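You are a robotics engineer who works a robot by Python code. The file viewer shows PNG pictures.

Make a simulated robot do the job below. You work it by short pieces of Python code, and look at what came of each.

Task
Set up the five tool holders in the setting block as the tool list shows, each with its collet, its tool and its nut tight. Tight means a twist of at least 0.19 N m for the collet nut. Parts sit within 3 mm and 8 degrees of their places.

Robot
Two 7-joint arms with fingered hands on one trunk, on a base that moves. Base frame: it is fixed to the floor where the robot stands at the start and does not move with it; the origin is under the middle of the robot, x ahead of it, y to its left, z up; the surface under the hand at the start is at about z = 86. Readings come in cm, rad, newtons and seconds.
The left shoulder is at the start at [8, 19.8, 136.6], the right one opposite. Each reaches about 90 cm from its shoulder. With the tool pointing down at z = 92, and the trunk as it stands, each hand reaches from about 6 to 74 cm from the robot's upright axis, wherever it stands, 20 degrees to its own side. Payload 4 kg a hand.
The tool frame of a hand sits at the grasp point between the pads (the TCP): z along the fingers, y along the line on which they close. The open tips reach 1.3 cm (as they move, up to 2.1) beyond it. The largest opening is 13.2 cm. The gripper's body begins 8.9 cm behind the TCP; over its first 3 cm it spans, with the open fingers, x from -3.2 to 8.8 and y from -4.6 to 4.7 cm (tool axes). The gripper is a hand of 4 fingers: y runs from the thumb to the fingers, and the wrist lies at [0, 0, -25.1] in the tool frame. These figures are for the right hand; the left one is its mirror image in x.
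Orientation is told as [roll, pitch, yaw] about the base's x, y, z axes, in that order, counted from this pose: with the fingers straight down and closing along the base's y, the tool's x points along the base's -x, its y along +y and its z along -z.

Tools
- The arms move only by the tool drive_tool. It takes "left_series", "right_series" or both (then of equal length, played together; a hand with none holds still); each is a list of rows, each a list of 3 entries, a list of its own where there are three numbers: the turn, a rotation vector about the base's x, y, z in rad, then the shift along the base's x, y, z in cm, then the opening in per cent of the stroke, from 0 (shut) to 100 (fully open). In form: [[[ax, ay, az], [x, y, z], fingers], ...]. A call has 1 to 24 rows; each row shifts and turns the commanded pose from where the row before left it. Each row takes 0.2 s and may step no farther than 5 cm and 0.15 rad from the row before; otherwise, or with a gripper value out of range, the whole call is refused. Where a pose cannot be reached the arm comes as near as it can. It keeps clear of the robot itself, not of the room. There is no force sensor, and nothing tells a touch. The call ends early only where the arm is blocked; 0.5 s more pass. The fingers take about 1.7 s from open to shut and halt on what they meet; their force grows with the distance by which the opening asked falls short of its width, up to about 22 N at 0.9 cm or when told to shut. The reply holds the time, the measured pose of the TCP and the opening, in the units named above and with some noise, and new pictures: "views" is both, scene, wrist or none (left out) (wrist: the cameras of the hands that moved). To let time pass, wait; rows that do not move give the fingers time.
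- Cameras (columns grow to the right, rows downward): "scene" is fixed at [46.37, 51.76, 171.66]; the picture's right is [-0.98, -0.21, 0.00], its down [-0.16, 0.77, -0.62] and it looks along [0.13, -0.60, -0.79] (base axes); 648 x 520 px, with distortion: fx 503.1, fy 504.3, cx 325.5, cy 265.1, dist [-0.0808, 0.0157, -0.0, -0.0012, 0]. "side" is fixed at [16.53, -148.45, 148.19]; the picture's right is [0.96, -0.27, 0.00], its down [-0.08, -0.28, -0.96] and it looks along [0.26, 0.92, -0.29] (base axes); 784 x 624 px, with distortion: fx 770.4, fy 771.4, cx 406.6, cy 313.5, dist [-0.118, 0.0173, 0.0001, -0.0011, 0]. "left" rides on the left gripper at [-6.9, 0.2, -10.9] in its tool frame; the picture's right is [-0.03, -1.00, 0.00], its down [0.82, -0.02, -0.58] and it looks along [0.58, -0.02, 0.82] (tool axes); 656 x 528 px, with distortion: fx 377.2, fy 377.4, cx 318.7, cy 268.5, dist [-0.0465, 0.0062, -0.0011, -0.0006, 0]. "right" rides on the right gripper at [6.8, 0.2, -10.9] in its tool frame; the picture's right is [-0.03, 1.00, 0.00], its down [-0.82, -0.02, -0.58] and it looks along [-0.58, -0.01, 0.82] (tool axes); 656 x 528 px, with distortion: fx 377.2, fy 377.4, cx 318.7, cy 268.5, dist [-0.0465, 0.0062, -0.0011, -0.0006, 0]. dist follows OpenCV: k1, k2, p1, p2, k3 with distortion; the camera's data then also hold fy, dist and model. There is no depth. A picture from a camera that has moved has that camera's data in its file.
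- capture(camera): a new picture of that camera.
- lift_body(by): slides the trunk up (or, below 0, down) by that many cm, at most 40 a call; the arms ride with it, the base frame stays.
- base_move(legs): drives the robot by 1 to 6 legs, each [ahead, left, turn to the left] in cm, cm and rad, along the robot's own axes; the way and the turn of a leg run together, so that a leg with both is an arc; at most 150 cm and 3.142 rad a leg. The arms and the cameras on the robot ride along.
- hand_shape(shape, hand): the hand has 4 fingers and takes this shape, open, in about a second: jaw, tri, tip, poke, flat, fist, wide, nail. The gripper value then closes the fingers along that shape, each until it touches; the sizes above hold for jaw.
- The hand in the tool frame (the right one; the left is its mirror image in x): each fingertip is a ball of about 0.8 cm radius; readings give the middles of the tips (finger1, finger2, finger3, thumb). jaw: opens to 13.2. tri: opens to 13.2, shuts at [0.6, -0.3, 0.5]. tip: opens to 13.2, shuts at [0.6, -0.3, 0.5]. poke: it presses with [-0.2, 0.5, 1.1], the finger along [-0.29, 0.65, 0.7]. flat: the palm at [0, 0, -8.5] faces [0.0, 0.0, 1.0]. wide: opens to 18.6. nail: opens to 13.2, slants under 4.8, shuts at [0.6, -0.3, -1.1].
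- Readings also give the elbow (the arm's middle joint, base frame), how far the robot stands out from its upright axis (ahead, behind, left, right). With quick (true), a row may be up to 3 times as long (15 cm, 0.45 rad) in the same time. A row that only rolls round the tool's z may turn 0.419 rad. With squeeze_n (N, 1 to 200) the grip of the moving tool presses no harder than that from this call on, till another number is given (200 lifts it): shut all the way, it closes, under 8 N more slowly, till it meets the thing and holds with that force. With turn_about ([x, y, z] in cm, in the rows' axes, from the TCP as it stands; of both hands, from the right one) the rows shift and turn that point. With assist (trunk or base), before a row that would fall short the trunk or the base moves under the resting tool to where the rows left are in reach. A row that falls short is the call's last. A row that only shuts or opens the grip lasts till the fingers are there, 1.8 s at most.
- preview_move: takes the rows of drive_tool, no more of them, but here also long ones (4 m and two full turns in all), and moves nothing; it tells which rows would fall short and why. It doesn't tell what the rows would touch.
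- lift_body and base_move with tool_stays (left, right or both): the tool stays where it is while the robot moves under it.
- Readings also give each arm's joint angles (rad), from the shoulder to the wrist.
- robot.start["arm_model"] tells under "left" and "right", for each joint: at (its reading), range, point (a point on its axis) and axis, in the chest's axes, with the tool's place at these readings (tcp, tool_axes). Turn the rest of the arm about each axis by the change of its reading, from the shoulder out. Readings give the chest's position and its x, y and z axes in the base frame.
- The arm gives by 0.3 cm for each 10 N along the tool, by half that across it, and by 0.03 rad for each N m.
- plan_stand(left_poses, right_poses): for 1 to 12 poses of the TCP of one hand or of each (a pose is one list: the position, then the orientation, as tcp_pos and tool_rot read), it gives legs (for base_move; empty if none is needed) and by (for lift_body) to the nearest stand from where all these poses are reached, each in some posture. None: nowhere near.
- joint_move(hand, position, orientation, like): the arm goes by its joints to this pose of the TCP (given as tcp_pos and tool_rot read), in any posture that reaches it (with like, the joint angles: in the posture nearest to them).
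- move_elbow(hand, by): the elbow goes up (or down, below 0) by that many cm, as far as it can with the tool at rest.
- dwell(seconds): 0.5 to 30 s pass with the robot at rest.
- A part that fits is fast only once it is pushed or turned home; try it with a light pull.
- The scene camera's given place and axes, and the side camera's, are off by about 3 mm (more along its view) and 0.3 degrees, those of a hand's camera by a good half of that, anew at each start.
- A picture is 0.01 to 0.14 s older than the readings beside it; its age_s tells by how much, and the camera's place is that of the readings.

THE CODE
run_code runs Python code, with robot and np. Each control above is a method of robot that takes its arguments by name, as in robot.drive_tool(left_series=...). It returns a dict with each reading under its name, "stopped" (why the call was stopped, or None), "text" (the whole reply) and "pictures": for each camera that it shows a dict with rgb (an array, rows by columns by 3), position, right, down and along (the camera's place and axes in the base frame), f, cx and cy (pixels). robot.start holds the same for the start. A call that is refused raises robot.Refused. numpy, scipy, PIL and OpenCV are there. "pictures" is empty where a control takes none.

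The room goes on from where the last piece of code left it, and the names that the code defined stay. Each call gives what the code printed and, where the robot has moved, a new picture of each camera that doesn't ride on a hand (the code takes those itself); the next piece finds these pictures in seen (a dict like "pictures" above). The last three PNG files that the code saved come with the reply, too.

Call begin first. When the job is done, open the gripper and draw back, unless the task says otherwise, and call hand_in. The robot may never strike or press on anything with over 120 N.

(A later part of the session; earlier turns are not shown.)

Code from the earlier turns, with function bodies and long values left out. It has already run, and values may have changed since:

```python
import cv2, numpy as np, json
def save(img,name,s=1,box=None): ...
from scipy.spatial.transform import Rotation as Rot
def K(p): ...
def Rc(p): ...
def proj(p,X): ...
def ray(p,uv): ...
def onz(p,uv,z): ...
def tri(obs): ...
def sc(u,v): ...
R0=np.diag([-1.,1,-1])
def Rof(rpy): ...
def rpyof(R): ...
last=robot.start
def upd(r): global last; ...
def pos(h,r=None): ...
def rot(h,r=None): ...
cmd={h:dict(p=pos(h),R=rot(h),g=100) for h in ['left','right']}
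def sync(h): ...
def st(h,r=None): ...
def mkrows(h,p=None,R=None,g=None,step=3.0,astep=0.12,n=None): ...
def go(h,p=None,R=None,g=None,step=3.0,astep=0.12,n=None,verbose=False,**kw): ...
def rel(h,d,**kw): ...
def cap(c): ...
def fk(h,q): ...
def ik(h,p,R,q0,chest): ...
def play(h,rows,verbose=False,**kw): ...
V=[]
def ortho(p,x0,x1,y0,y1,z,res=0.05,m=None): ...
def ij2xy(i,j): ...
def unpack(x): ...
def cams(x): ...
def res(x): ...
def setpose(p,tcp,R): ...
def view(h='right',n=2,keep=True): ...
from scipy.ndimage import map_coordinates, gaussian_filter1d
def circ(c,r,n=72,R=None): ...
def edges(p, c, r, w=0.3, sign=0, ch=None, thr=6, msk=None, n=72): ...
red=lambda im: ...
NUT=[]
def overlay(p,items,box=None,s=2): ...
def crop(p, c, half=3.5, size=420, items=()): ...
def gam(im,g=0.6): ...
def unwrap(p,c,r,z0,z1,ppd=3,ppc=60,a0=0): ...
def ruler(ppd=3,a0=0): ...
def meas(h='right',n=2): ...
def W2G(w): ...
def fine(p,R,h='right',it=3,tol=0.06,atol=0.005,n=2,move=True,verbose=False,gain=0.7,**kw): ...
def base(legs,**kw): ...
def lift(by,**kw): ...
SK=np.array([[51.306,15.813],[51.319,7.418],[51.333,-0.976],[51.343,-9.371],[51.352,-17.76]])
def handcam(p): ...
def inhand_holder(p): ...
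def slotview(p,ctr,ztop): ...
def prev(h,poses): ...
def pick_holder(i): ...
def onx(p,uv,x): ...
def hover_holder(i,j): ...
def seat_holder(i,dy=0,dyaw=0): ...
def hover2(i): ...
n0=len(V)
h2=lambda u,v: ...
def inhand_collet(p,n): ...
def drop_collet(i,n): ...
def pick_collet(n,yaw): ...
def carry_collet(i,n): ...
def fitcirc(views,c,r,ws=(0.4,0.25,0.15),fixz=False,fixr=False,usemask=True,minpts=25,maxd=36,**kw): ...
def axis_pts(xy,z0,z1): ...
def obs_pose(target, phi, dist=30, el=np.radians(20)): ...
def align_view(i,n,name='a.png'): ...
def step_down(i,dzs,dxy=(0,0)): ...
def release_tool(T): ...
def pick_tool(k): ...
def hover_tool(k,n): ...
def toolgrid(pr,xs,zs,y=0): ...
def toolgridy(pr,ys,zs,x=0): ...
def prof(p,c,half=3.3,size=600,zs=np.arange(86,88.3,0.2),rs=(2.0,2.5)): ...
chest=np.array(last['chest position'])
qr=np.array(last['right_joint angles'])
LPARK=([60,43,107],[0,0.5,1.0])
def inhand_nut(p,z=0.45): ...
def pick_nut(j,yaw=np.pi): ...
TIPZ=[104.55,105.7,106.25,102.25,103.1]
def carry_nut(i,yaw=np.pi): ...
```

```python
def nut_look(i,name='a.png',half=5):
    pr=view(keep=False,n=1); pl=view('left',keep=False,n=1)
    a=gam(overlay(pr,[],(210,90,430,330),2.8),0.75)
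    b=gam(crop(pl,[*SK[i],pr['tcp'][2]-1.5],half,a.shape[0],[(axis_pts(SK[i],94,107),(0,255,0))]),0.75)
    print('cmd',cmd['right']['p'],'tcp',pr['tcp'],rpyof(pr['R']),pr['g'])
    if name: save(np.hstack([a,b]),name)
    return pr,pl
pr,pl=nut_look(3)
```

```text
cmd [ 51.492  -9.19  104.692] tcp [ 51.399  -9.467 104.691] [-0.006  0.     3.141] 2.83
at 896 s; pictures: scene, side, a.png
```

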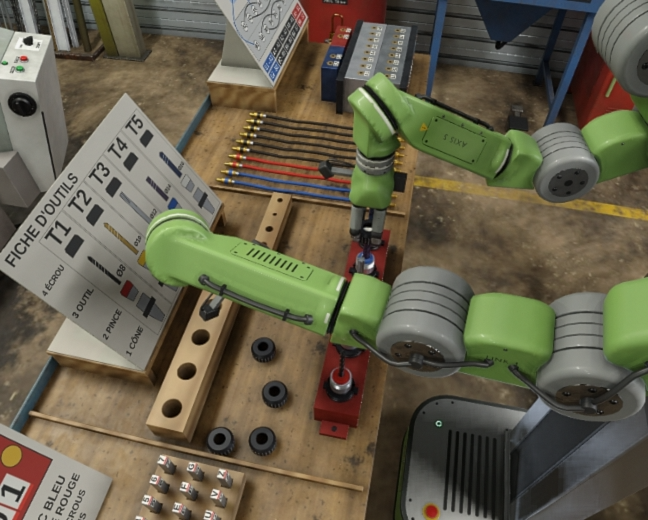

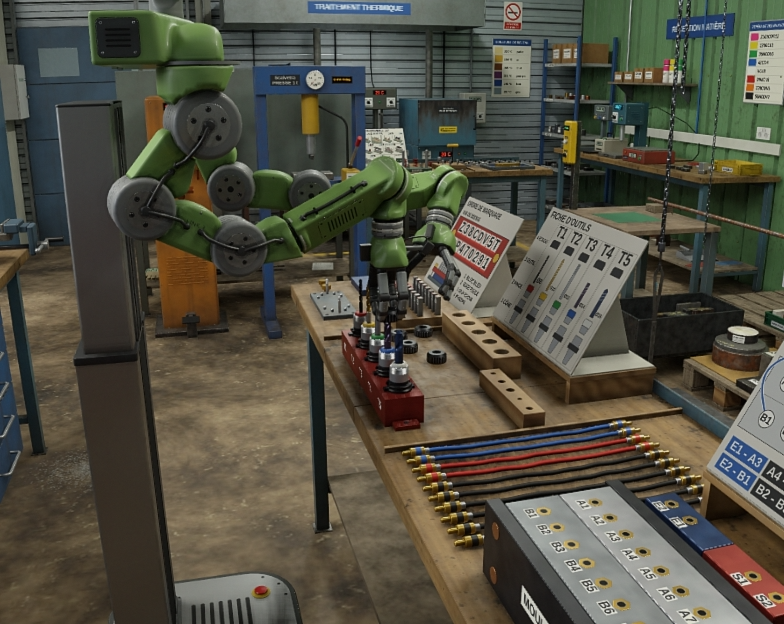

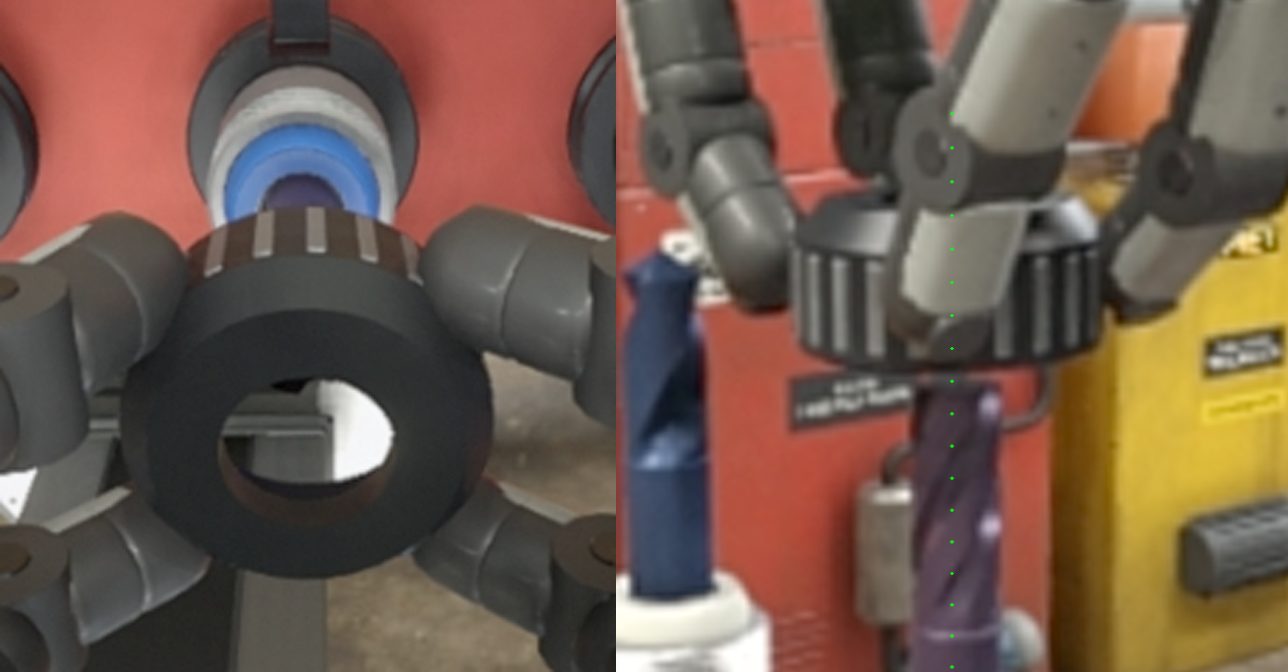

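```python
rel('right',[-0.08,0.09,0])
rel('right',[0,0,-3.2],step=0.5)
pr,pl=nut_look(3,'b.png')
rel('right',[0,0,-2.7],step=0.6)
fine([*SK[3],98.8],[0,0,np.pi],move=False,it=2)
pr,pl=nut_look(3)
```

```text
cmd [ 51.412  -9.1   101.492] tcp [ 51.223  -9.336 101.371] [-0.004 -0.     3.141] 2.83
  fine 2 [ 0.029 -0.02  -0.011] [ 0.003 -0.001 -0.   ]
cmd [51.448 -9.175 98.951] tcp [51.314 -9.351 98.811] [ 0.003 -0.001 -3.141] 2.84
at 907 s; pictures: scene, side, b.png, a.png
```

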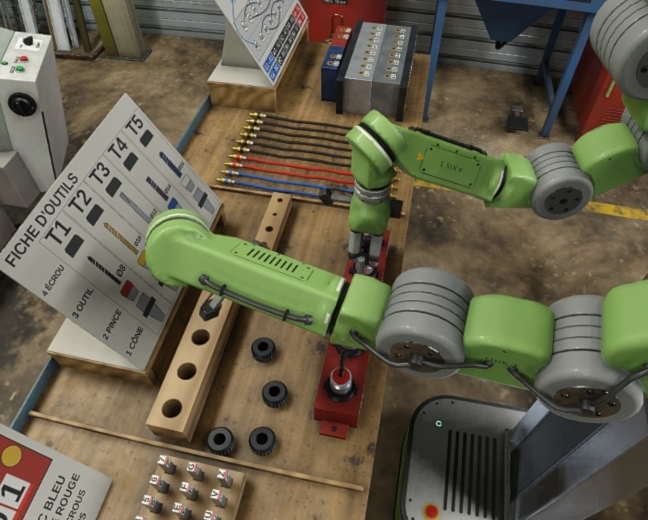

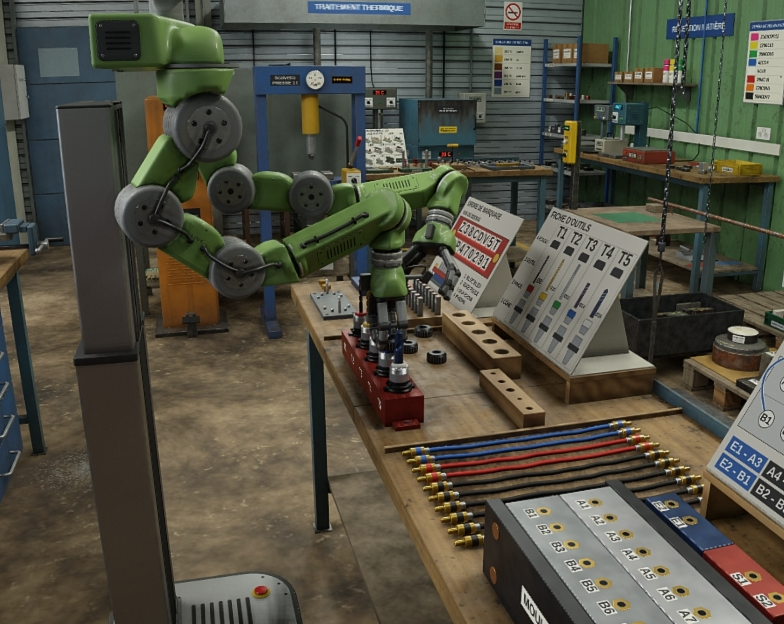

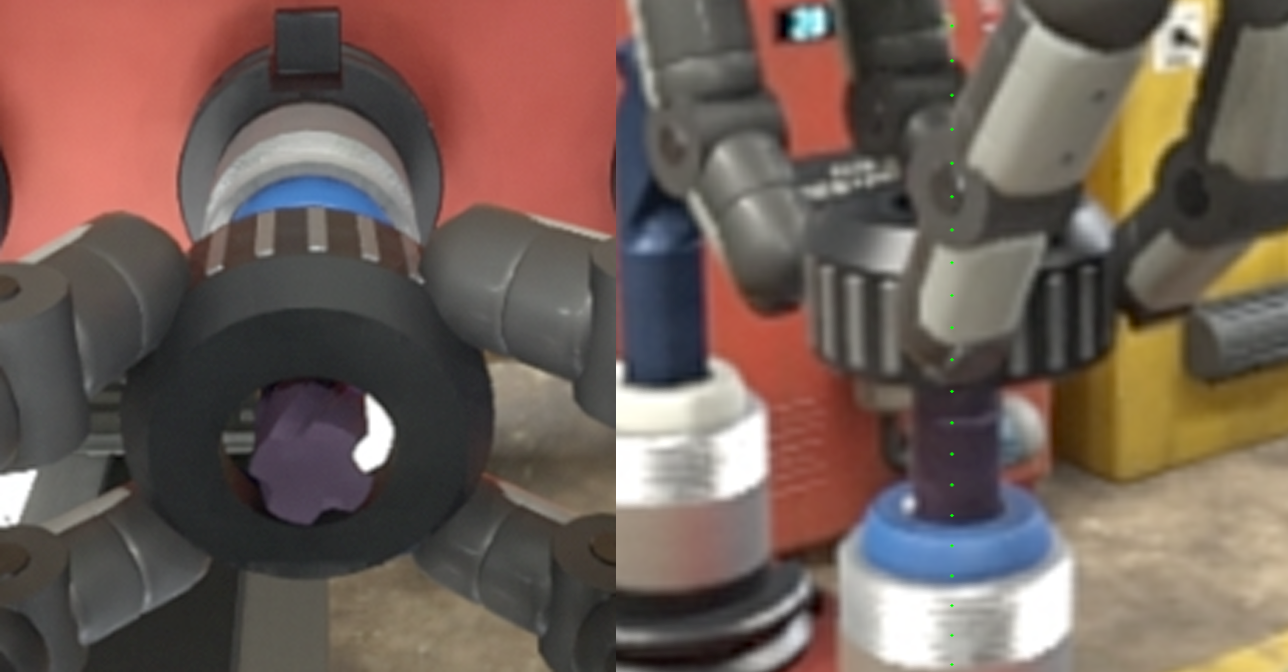

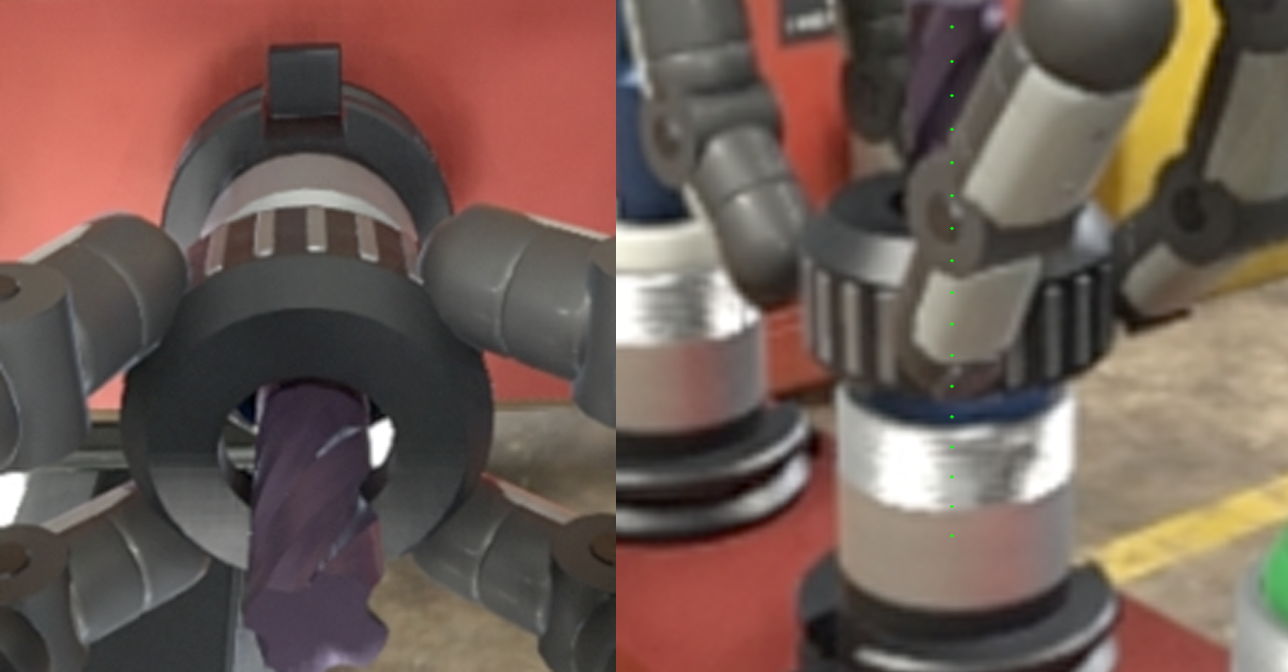

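```python
def nut_down(i,n=8,dz=0.3,thr=0.16):
    pm,_=meas(n=2); off=pm[2]-cmd['right']['p'][2]; ims=[]
    for k in range(n):
        rel('right',[0,0,-dz])
        pr=view(keep=False,n=2); pl=cap('left'); lag=pr['tcp'][2]-cmd['right']['p'][2]-off
        print(cmd['right']['p'],pr['tcp'],round(lag,2),pr['g'])
        ims.append(np.vstack([gam(overlay(pr,[],(250,110,390,300),2.2),0.75),gam(crop(pl,[*SK[i],96],3.5,308),0.75)]))
        if lag>thr: break
    save(np.hstack(ims[-4:]),'a.png')
    return off
off=nut_down(3)
```

```text
[51.448 -9.175 98.651] [51.272 -9.359 98.564] 0.05 2.83
[51.448 -9.175 98.351] [51.324 -9.427 98.216] 0.01 2.84
[51.448 -9.175 98.051] [51.283 -9.436 97.936] 0.03 2.83
[51.448 -9.175 97.751] [51.39  -9.516 97.828] 0.22 2.82
at 915 s; pictures: scene, side, a.png
```

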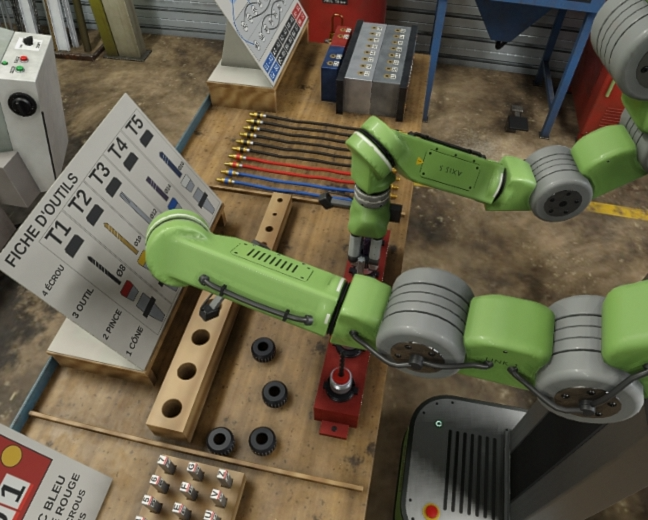

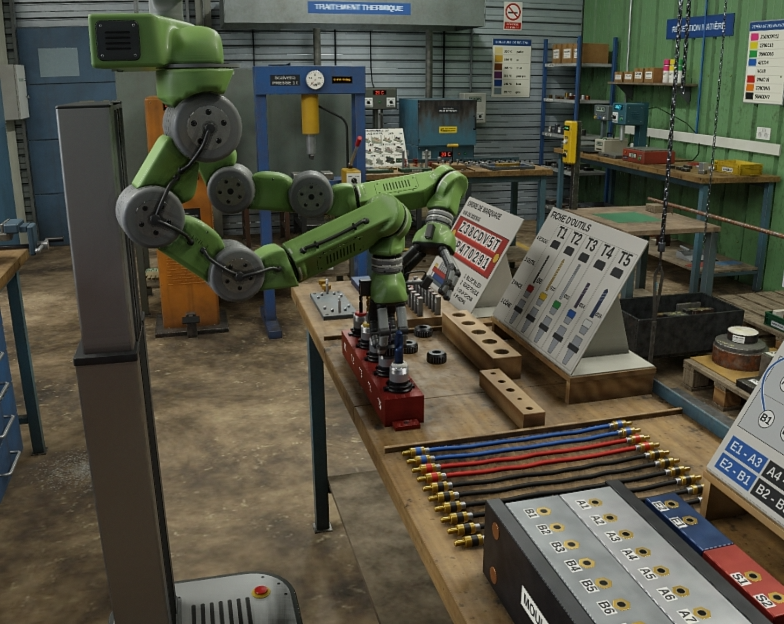

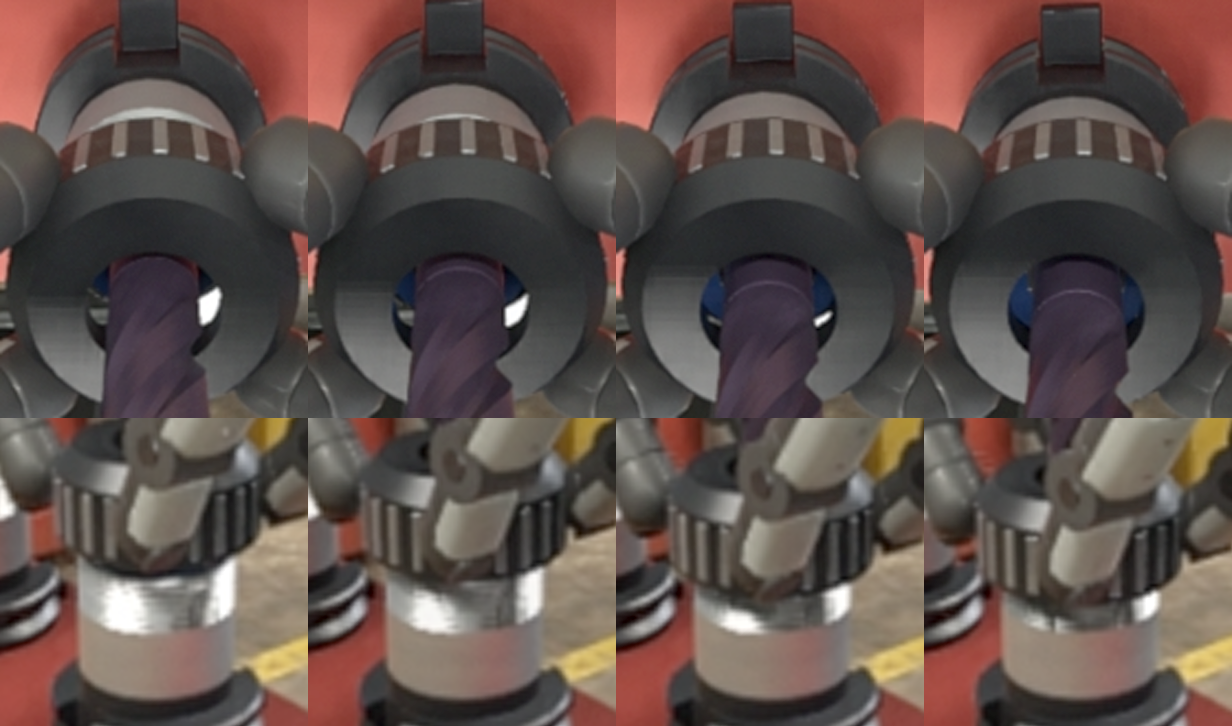

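```python
def turn(dang,dz=0,astep=0.2):
    n=int(np.ceil(abs(dang)/astep))
    return play('right',[[[0,0,dang/n],[0,0,dz/n],cmd['right']['g']] for k in range(n)])
def ribphase(pr):
    q=handcam(pr); a=np.radians(np.arange(155,205,0.25)); 
    zs=np.arange(-1.3,-0.5,0.1)
    X=np.array([[2.24*np.cos(t),2.24*np.sin(t),z] for z in zs for t in a])
    uv=proj(q,X); g=map_coordinates(pr['rgb'].astype(float).mean(2),[uv[:,1],uv[:,0]],order=1).reshape(len(zs),-1).mean(0)
    g=g-gaussian_filter1d(g,30,mode='nearest'); w=np.hanning(len(a))
    c=np.sum(g*w*np.exp(1j*24*a))
    return np.degrees(np.angle(c))/24, abs(c)/w.sum()
def snap(i,ims):
    pr=view(keep=False,n=2); pl=cap('left')
    print('cmd',cmd['right']['p'],'tcp',pr['tcp'],'rpy',rpyof(pr['R']),'cyaw %.3f'%rpyof(cmd['right']['R'])[2],'w',pr['g'],'rib %.2f %.1f'%ribphase(pr),'j7',last['right_joint angles'][6])
    ims.append(np.vstack([gam(overlay(pr,[],(250,110,390,300),1.5),0.75),gam(crop(pl,[*SK[i],96],3.5,210),0.75)]))
    return pr
ims=[]
snap(3,ims)
rel('right',[0,0,-0.15]); snap(3,ims)
for k in range(4):
    turn(-0.5); snap(3,ims)
save(np.hstack(ims),'a.png')
```

```text
cmd [51.448 -9.175 97.751] tcp [51.389 -9.516 97.828] rpy [ 0.003  0.001 -3.141] cyaw 3.141 w 2.82 rib -4.32 13.8 j7 -2.33
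cmd [51.448 -9.175 97.601] tcp [51.388 -9.515 97.816] rpy [ 0.003  0.002 -3.141] cyaw 3.141 w 2.82 rib -4.24 13.3 j7 -2.33
cmd [51.448 -9.175 97.601] tcp [51.329 -9.487 97.767] rpy [0.003 0.003 2.639] cyaw 2.641 w 2.83 rib -4.08 13.2 j7 -1.878
cmd [51.448 -9.175 97.601] tcp [51.343 -9.487 97.76 ] rpy [0.    0.005 2.139] cyaw 2.141 w 2.82 rib -4.27 10.8 j7 -1.435
cmd [51.448 -9.175 97.601] tcp [51.446 -9.419 97.73 ] rpy [0.001 0.005 1.641] cyaw 1.641 w 2.82 rib -4.68 8.1 j7 -0.972
cmd [51.448 -9.175 97.601] tcp [51.403 -9.39  97.706] rpy [-0.001  0.006  1.141] cyaw 1.141 w 2.82 rib -5.00 11.0 j7 -0.475
at 926 s; pictures: scene, side, a.png
```

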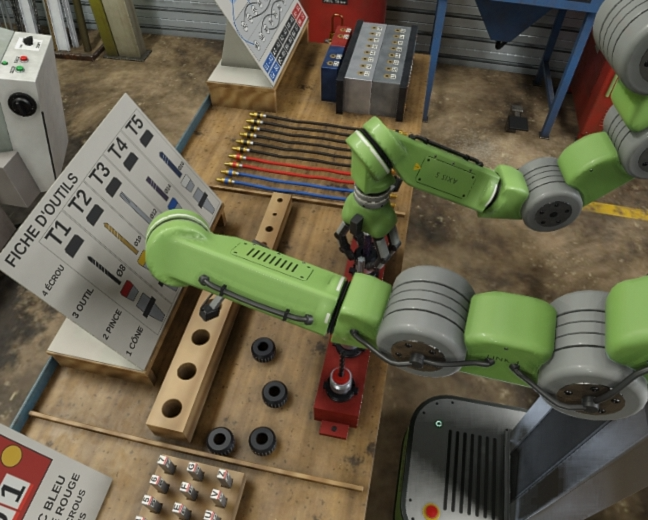

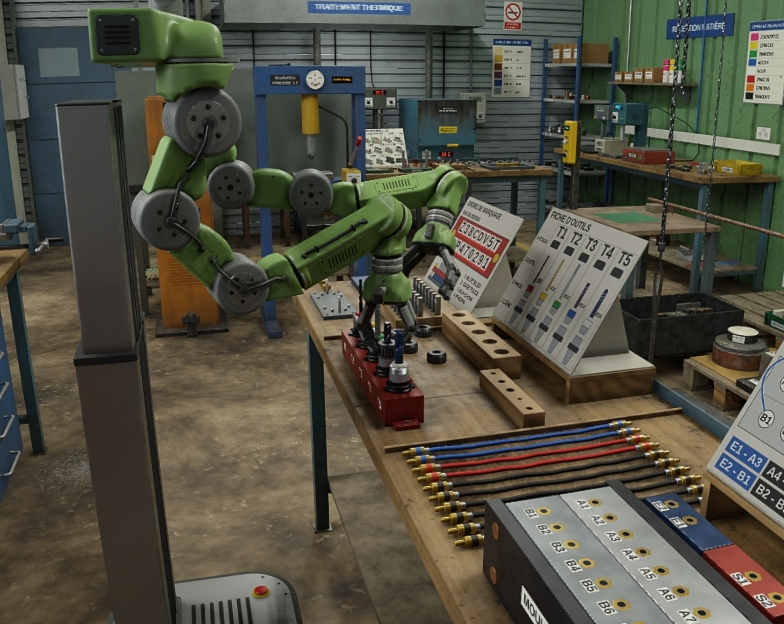

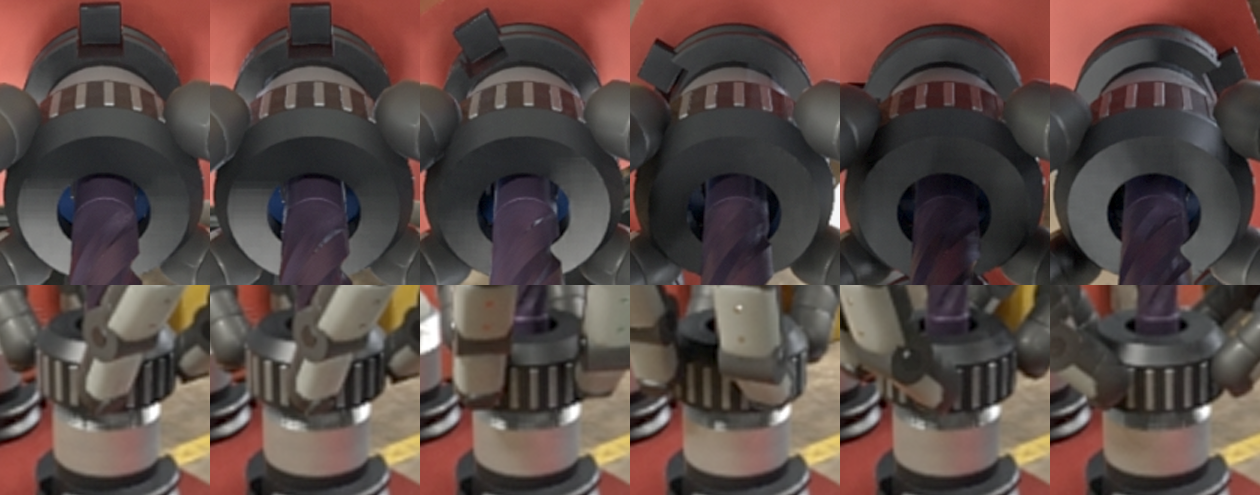

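```python
ims=[]
for k in range(6):
    turn(-0.5,-0.02); snap(3,ims)
save(np.hstack(ims),'a.png')
```

```text
cmd [51.448 -9.175 97.581] tcp [51.404 -9.388 97.746] rpy [-0.004  0.005  0.641] cyaw 0.641 w 2.82 rib -4.62 13.2 j7 -0.012
cmd [51.448 -9.175 97.561] tcp [51.398 -9.393 97.703] rpy [-0.005  0.003  0.141] cyaw 0.141 w 2.85 rib -4.46 14.0 j7 0.483
cmd [51.448 -9.175 97.541] tcp [51.304 -9.367 97.639] rpy [-0.003  0.003 -0.364] cyaw -0.359 w 2.87 rib -4.03 14.5 j7 0.915
cmd [51.448 -9.175 97.521] tcp [51.274 -9.343 97.649] rpy [-0.003  0.001 -0.859] cyaw -0.859 w 2.92 rib -4.16 11.8 j7 1.325
cmd [51.448 -9.175 97.501] tcp [51.314 -9.349 97.591] rpy [-0.001 -0.005 -1.363] cyaw -1.359 w 2.89 rib -3.99 11.8 j7 1.806
cmd [51.448 -9.175 97.481] tcp [51.322 -9.37  97.584] rpy [ 0.002 -0.002 -1.86 ] cyaw -1.859 w 2.92 rib -4.06 10.9 j7 2.304
at 939 s; pictures: scene, side, a.png
```

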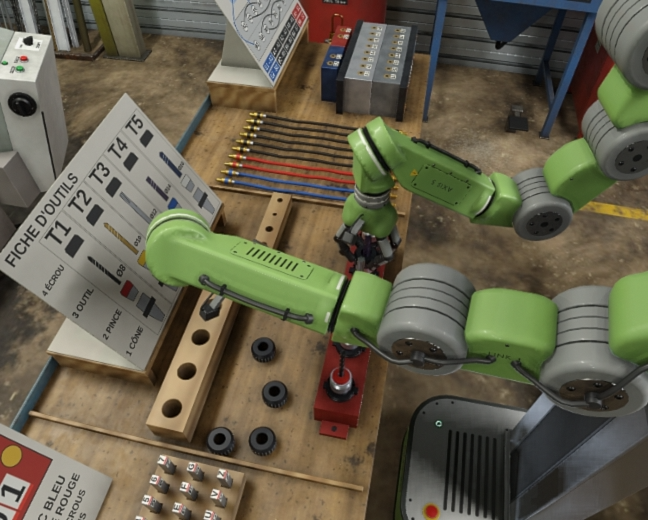

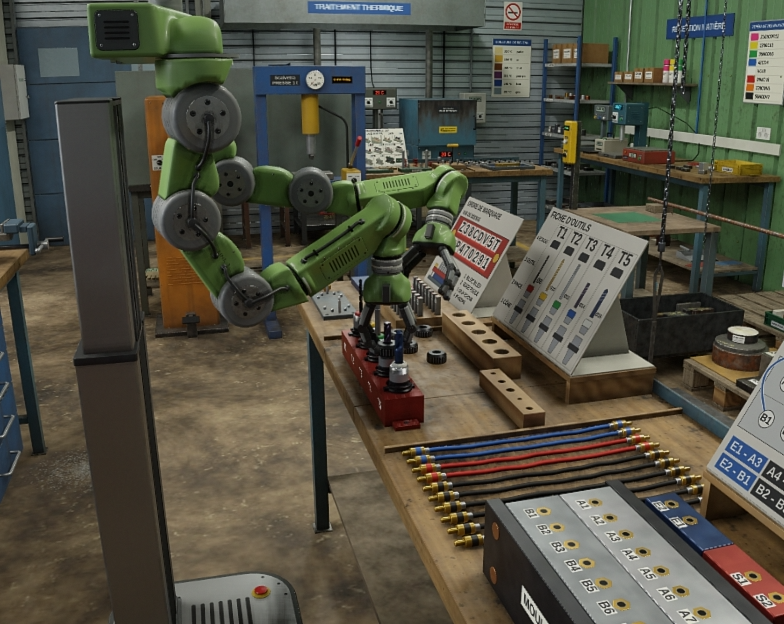

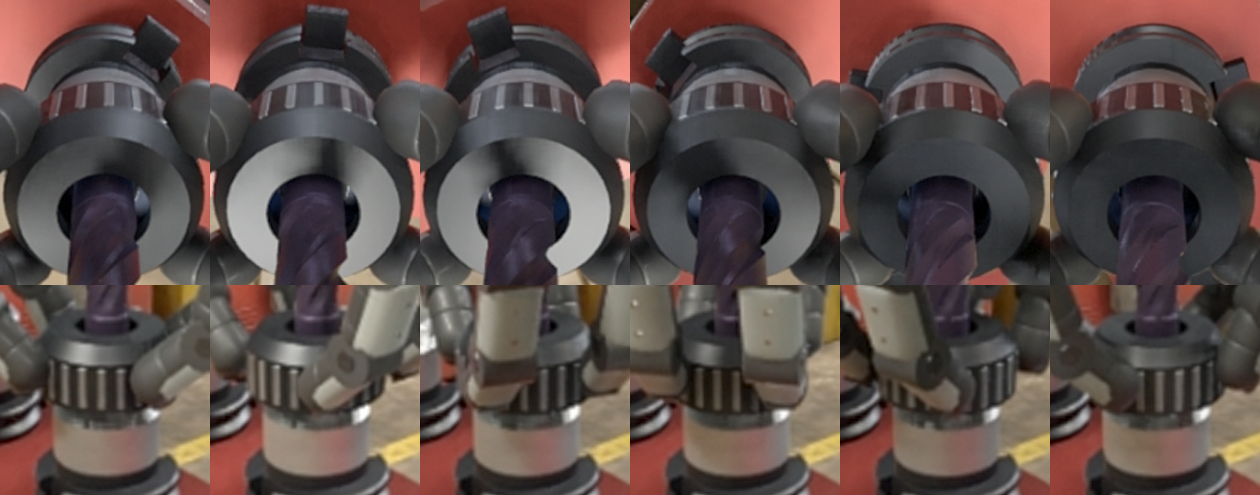

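```python
def sideprof(pl,i,half=2.8,size=560,z=96.4):
    c=SK[i]
    return gam(crop(pl,[*c,z],half,size),0.7)
PL0=cap('left')
rel('right',[0,0,0.12])
go('right',g=W2G(4.3))
pa=view('left',keep=False,n=1); pr=view(keep=False)
print(inhand_nut(pr),pr['tcp'])
turn(5.0,astep=0.3); st('right')
pr=view(keep=False); print(inhand_nut(pr),pr['tcp'],ribphase(pr))
pb=view('left',keep=False,n=1)
save(np.hstack([sideprof(pa,3),sideprof(pb,3)]),'a.png')
```

```text
({'c': array([0.147, 0.04 , 0.45 ]), 'r': 1.057, 'nv': 1, 'n': 55, 'med': 0.003}, array([-0.058,  0.044,  0.759])) [51.297 -9.379 97.48 ]
right t 946.2 p [51.15, -9.33, 97.45] r [-0.001, -0.004, -3.14] w 4.47 q [-0.195, -0.682, 1.4, 1.08, 2.325, 2.262, -2.196] cmd [51.448 -9.175 97.601] stop None
({'c': array([0.146, 0.034, 0.45 ]), 'r': 1.06, 'nv': 1, 'n': 60, 'med': 0.003}, array([-0.081,  0.039,  0.795])) [51.224 -9.364 97.452] (np.float64(-6.231062085932766), np.float64(13.459657340972928))
at 948 s; pictures: scene, side, a.png
```

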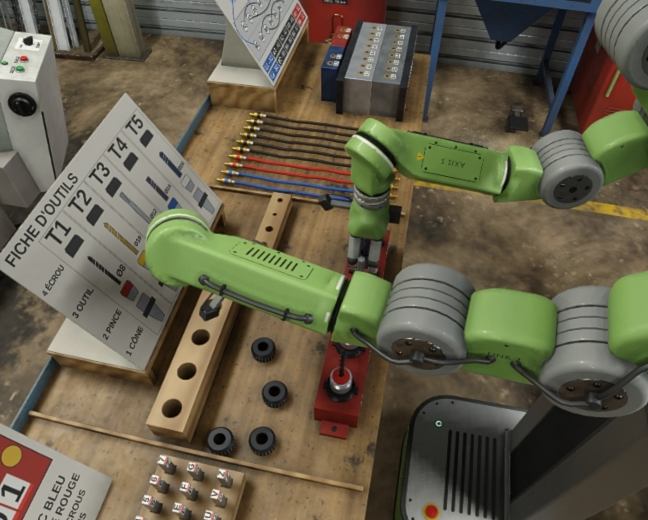

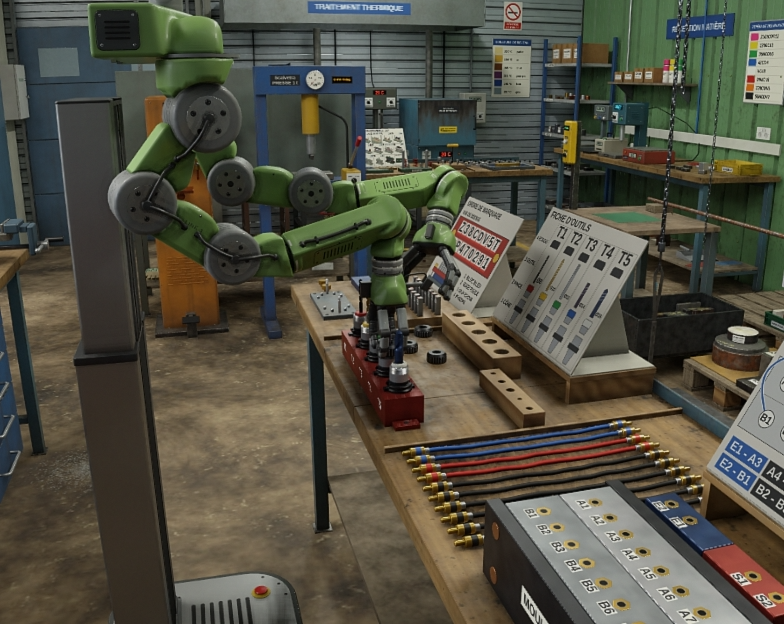

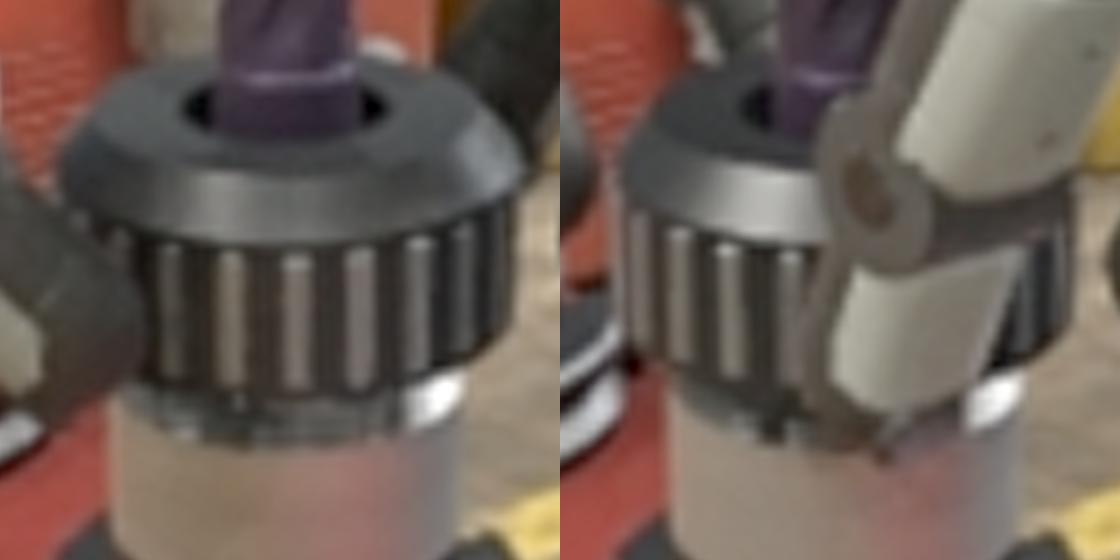

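```python
PITCH=0.15
def wrap15(d): return (d+7.5)%15-7.5
def quick():
    pr=dict(cap('right')); setpose(pr,pos('right'),rot('right')); return pr
def nut_top(i):
    pr=view(keep=False,n=2); q=handcam(pr)
    o=R0@pr['R'].T@(np.array([*SK[i],98])-pr['tcp'])
    best=None
    for sg in (1,0):
        f=fitcirc([q],[0,0,0.5],1.03,ws=(0.3,0.2,0.1),sign=sg,fixr=True,usemask=False,thr=2.5)
        if f and (best is None or f['med']<best['med']): best=f
    return pr,best
def stroke(i,ztcp,y0=3.2,nst=8,da=0.6,sq=10,ims=None):
    # hand is open round the nut, at yaw y0
    fine([*SK[i],ztcp],[0,0,y0],move=False,it=2)
    go('right',g=0,squeeze_n=sq)
    ph,_=ribphase(quick()); log=[]; slip=False
    for k in range(nst):
        turn(-da,-da*PITCH/2/np.pi)
        pr=quick(); p2,amp=ribphase(pr); d=wrap15(p2-ph); ph=p2
        log.append((round(float(d),1),round(float(amp)),float(pos('right')[2]),last['right_grip_width']))
        if abs(d)>1.8: slip=True; break
    print(log)
    return slip,(k+1)*da
def unwind(i,ang,ims):
    go('right',g=W2G(4.3))
    pl=cap('left'); ims.append(sideprof(pl,i,size=400))
    turn(ang,astep=0.3)
    pr,f=nut_top(i); print('nut top',None if f is None else (pr['tcp'][2]+f['c'][2],f),pr['tcp'])
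ims=[]
slip,ang=stroke(3,97.7,y0=np.pi); print(slip,ang)
unwind(3,ang,ims)
save(np.hstack([sideprof(pa,3,size=400)]+ims),'a.png')
```

```text
fine 2 [-0.065 -0.054  0.115] [-0.002  0.004  0.002]
[(0.0, 12, 97.44, 2.77), (-0.1, 10, 97.42, 2.75), (0.2, 9, 97.48, 2.74), (-0.1, 13, 97.47, 2.74), (0.8, 15, 97.59, 2.77), (0.2, 13, 97.4, 2.76), (0.4, 11, 97.51, 2.76), (0.3, 10, 97.5, 2.73)]
False 4.8
nut top (np.float64(98.03221461028693), {'c': array([-0.077,  0.054,  0.401]), 'r': 1.03, 'nv': 1, 'n': 55, 'med': 0.004}) [51.375 -9.329 97.631]
at 968 s; pictures: scene, side, a.png
```

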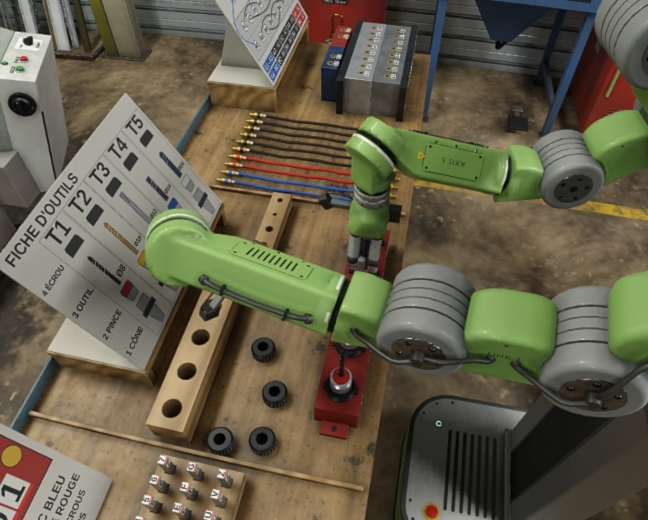

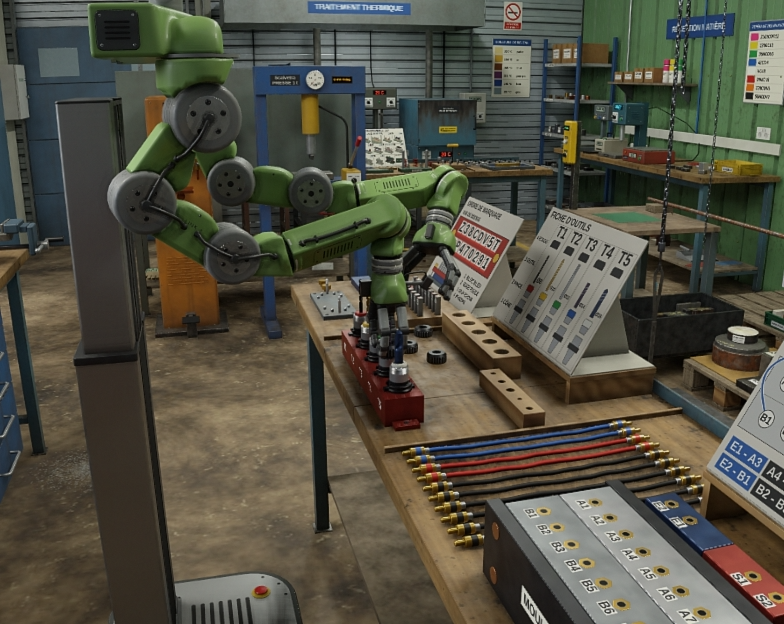

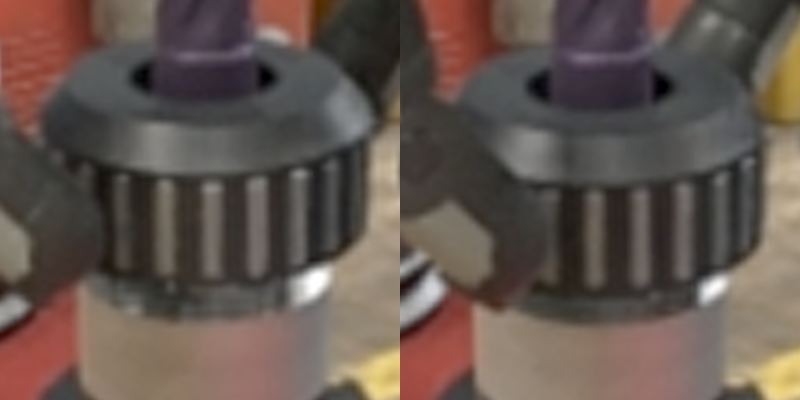

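```python
z=97.55
for s_i in range(3):
    slip,ang=stroke(3,z,y0=np.pi); print(slip,ang)
    if slip: break
    unwind(3,ang,ims); z-=0.115
ims.append(sideprof(cap('left'),3,size=400))
save(np.hstack(ims[-3:]),'a.png')
```

```text
fine 0 [-0.036 -0.046 -0.079] [-0.001  0.002  0.001]
[(0.1, 13, 97.55, 2.73), (0.1, 11, 97.54, 2.59), (0.2, 10, 97.51, 2.63), (0.0, 13, 97.58, 2.59), (0.7, 14, 97.57, 2.59), (0.6, 15, 97.59, 2.6), (-0.5, 13, 97.56, 2.67), (-0.3, 11, 97.56, 2.67)]
False 4.8
nut top (np.float64(97.92967864301657), {'c': array([-0.076,  0.088,  0.293]), 'r': 1.03, 'nv': 1, 'n': 56, 'med': 0.004}) [51.366 -9.319 97.637]
  fine 1 [-0.014 -0.013 -0.086] [ 0.    -0.003 -0.   ]
[(1.5, 15, 97.52, 2.68), (-0.4, 12, 97.54, 2.51), (-0.0, 11, 97.43, 2.66), (-0.2, 15, 97.45, 2.66), (1.3, 15, 97.44, 2.66), (0.4, 15, 97.44, 2.55), (0.0, 15, 97.41, 2.68), (-0.3, 12, 97.44, 2.64)]
False 4.8
nut top (np.float64(97.94217425767762), {'c': array([-0.093,  0.028,  0.339]), 'r': 1.03, 'nv': 1, 'n': 55, 'med': 0.006}) [51.328 -9.383 97.603]
  fine 2 [ 0.001  0.015 -0.091] [ 0.001  0.003 -0.007]
[(2.2, 12, 97.23, 2.76)]
True 0.6
at 1010 s; pictures: scene, side, a.png
```

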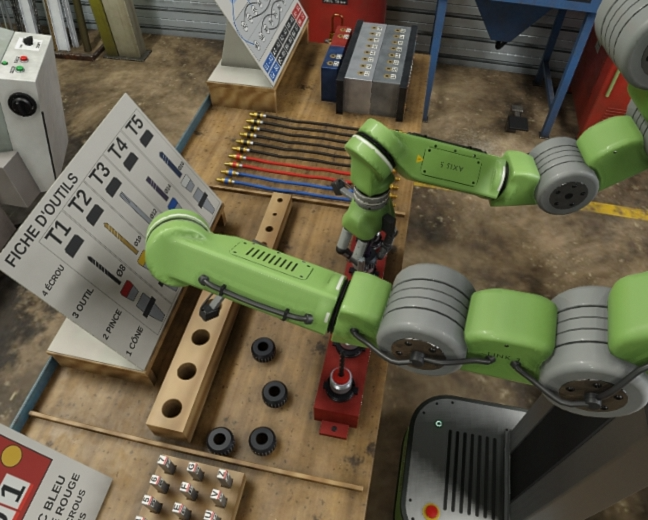

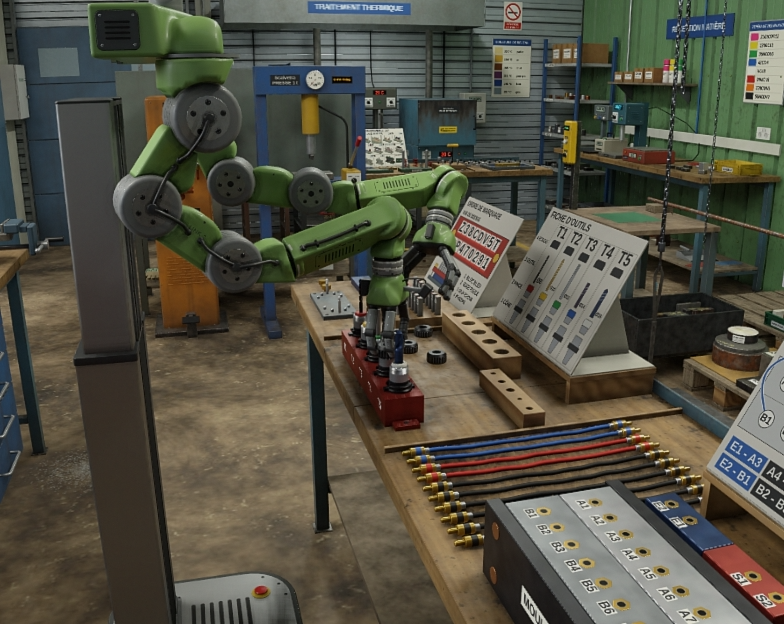

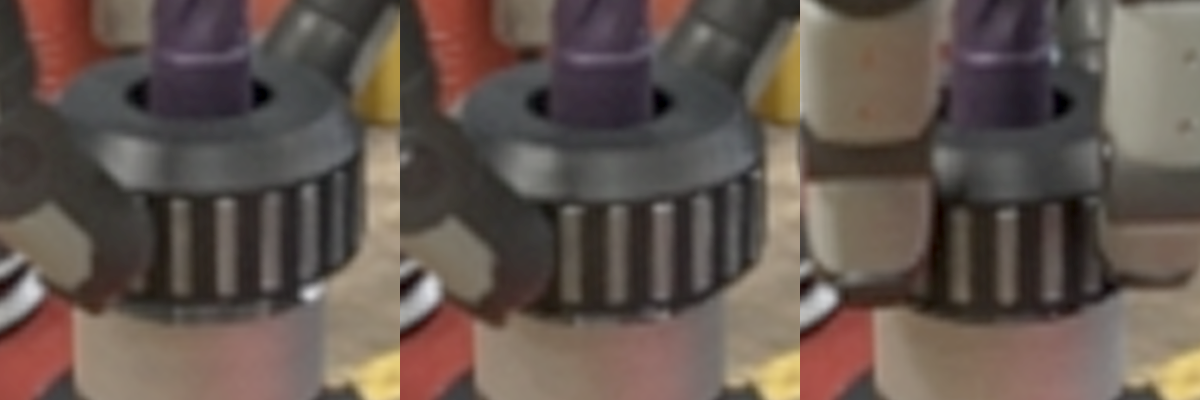

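```python
def ribworld(pl,i,ztop):
    v=pl['position'][:2]-SK[i]; a0=np.arctan2(v[1],v[0])
    a=a0+np.radians(np.arange(-25,25,0.25)); zs=ztop-np.arange(0.9,1.9,0.1)
    X=np.array([[SK[i][0]+2.24*np.cos(t),SK[i][1]+2.24*np.sin(t),z] for z in zs for t in a])
    uv=proj(pl,X); g=map_coordinates(pl['rgb'].astype(float).mean(2),[uv[:,1],uv[:,0]],order=1).reshape(len(zs),-1).mean(0)
    g=g-gaussian_filter1d(g,30,mode='nearest'); w=np.hanning(len(a)); c=np.sum(g*w*np.exp(1j*24*a))
    return np.degrees(np.angle(c))/24, abs(c)/w.sum()
def probe(n,da=0.1):
    ph,_=ribphase(quick()); out=[]
    for k in range(n):
        turn(-da,-da*PITCH/2/np.pi); p2,amp=ribphase(quick()); d=wrap15(p2-ph); ph=p2
        out.append((round(float(d),1),round(float(amp)),round(float(Rot.from_matrix(rot('right')@cmd['right']['R'].T).as_rotvec()[2]),3),last['right_grip_width']))
    print(out); return out
probe(4); probe(6,0.6); print(rpyof(cmd['right']['R']))
```

```text
[(0.8, 14, -0.004, 2.83), (0.2, 11, -0.004, 2.83), (0.1, 13, -0.0, 2.78), (-0.3, 12, -0.006, 2.75)]
[(-0.2, 10, -0.007, 2.78), (-0.3, 12, -0.007, 2.73), (1.5, 14, -0.002, 2.67), (0.2, 14, -0.003, 2.78), (0.1, 13, -0.006, 2.78), (0.1, 11, -0.006, 2.78)]
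[-0.007  0.003 -1.452]
at 1020 s; pictures: scene, side
```

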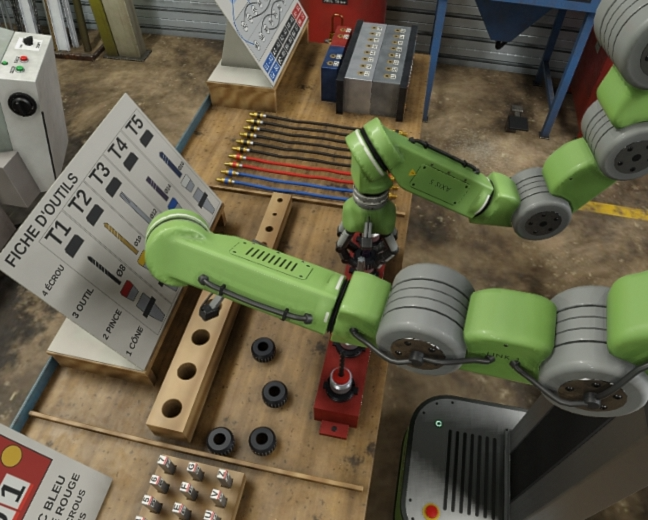

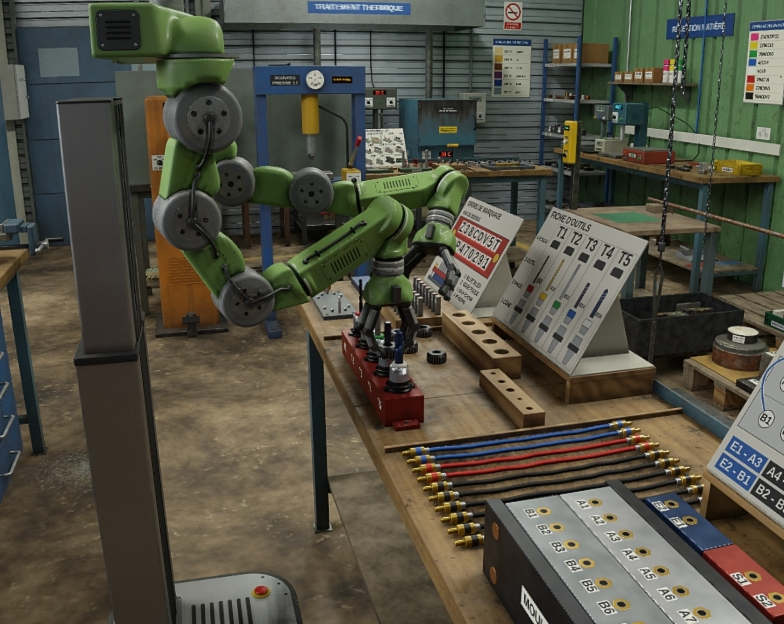

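```python
def stroke(i,ztcp,y0=np.pi,total=4.8,da=0.6,sq=10,close=True):
    if close:
        fine([*SK[i],ztcp],[0,0,y0],move=False,it=2)
        go('right',g=0,squeeze_n=sq)
    ph,_=ribphase(quick()); log=[]; slip=False; ang=0; sus=0
    while ang<total-0.05:
        a=min(0.1 if sus else da,total-ang)
        turn(-a,-a*PITCH/2/np.pi); ang+=a
        p2,amp=ribphase(quick()); d=wrap15(p2-ph); ph=p2
        log.append((round(a,1),round(float(d),1),round(float(amp)),last['right_grip_width']))
        if sus: sus=sus+1 if abs(d)>2.5 else 0
        elif abs(d)>1.8: sus=1
        if sus>=3: slip=True; break
    print(log,pos('right'))
    return slip,ang
ims=[]
unwind(3,4.6,ims); z=97.2
for s_i in range(3):
    slip,ang=stroke(3,z); print(slip,ang)
    if slip: break
    unwind(3,ang,ims); z-=0.115
ims.append(sideprof(cap('left'),3,size=400))
save(np.hstack(ims[-3:]),'a.png')
```

```text
nut top (np.float64(97.75510673347038), {'c': array([-0.097,  0.03 ,  0.428]), 'r': 1.03, 'nv': 1, 'n': 54, 'med': 0.013}) [51.42  -9.435 97.327]
  fine 2 [-0.026  0.062 -0.028] [-0.003  0.002 -0.004]
[(0.6, 1.0, 11, 2.8), (0.6, -0.3, 11, 2.7), (0.6, -0.9, 9, 2.81), (0.6, -0.0, 12, 2.73), (0.6, 1.2, 13, 2.83), (0.6, 1.0, 14, 2.72), (0.6, 2.4, 12, 2.76), (0.1, 5.0, 12, 2.78), (0.1, 6.0, 12, 2.77)] [51.32 -9.31 97.15]
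True 4.3999999999999995
at 1041 s; pictures: scene, side, a.png
```

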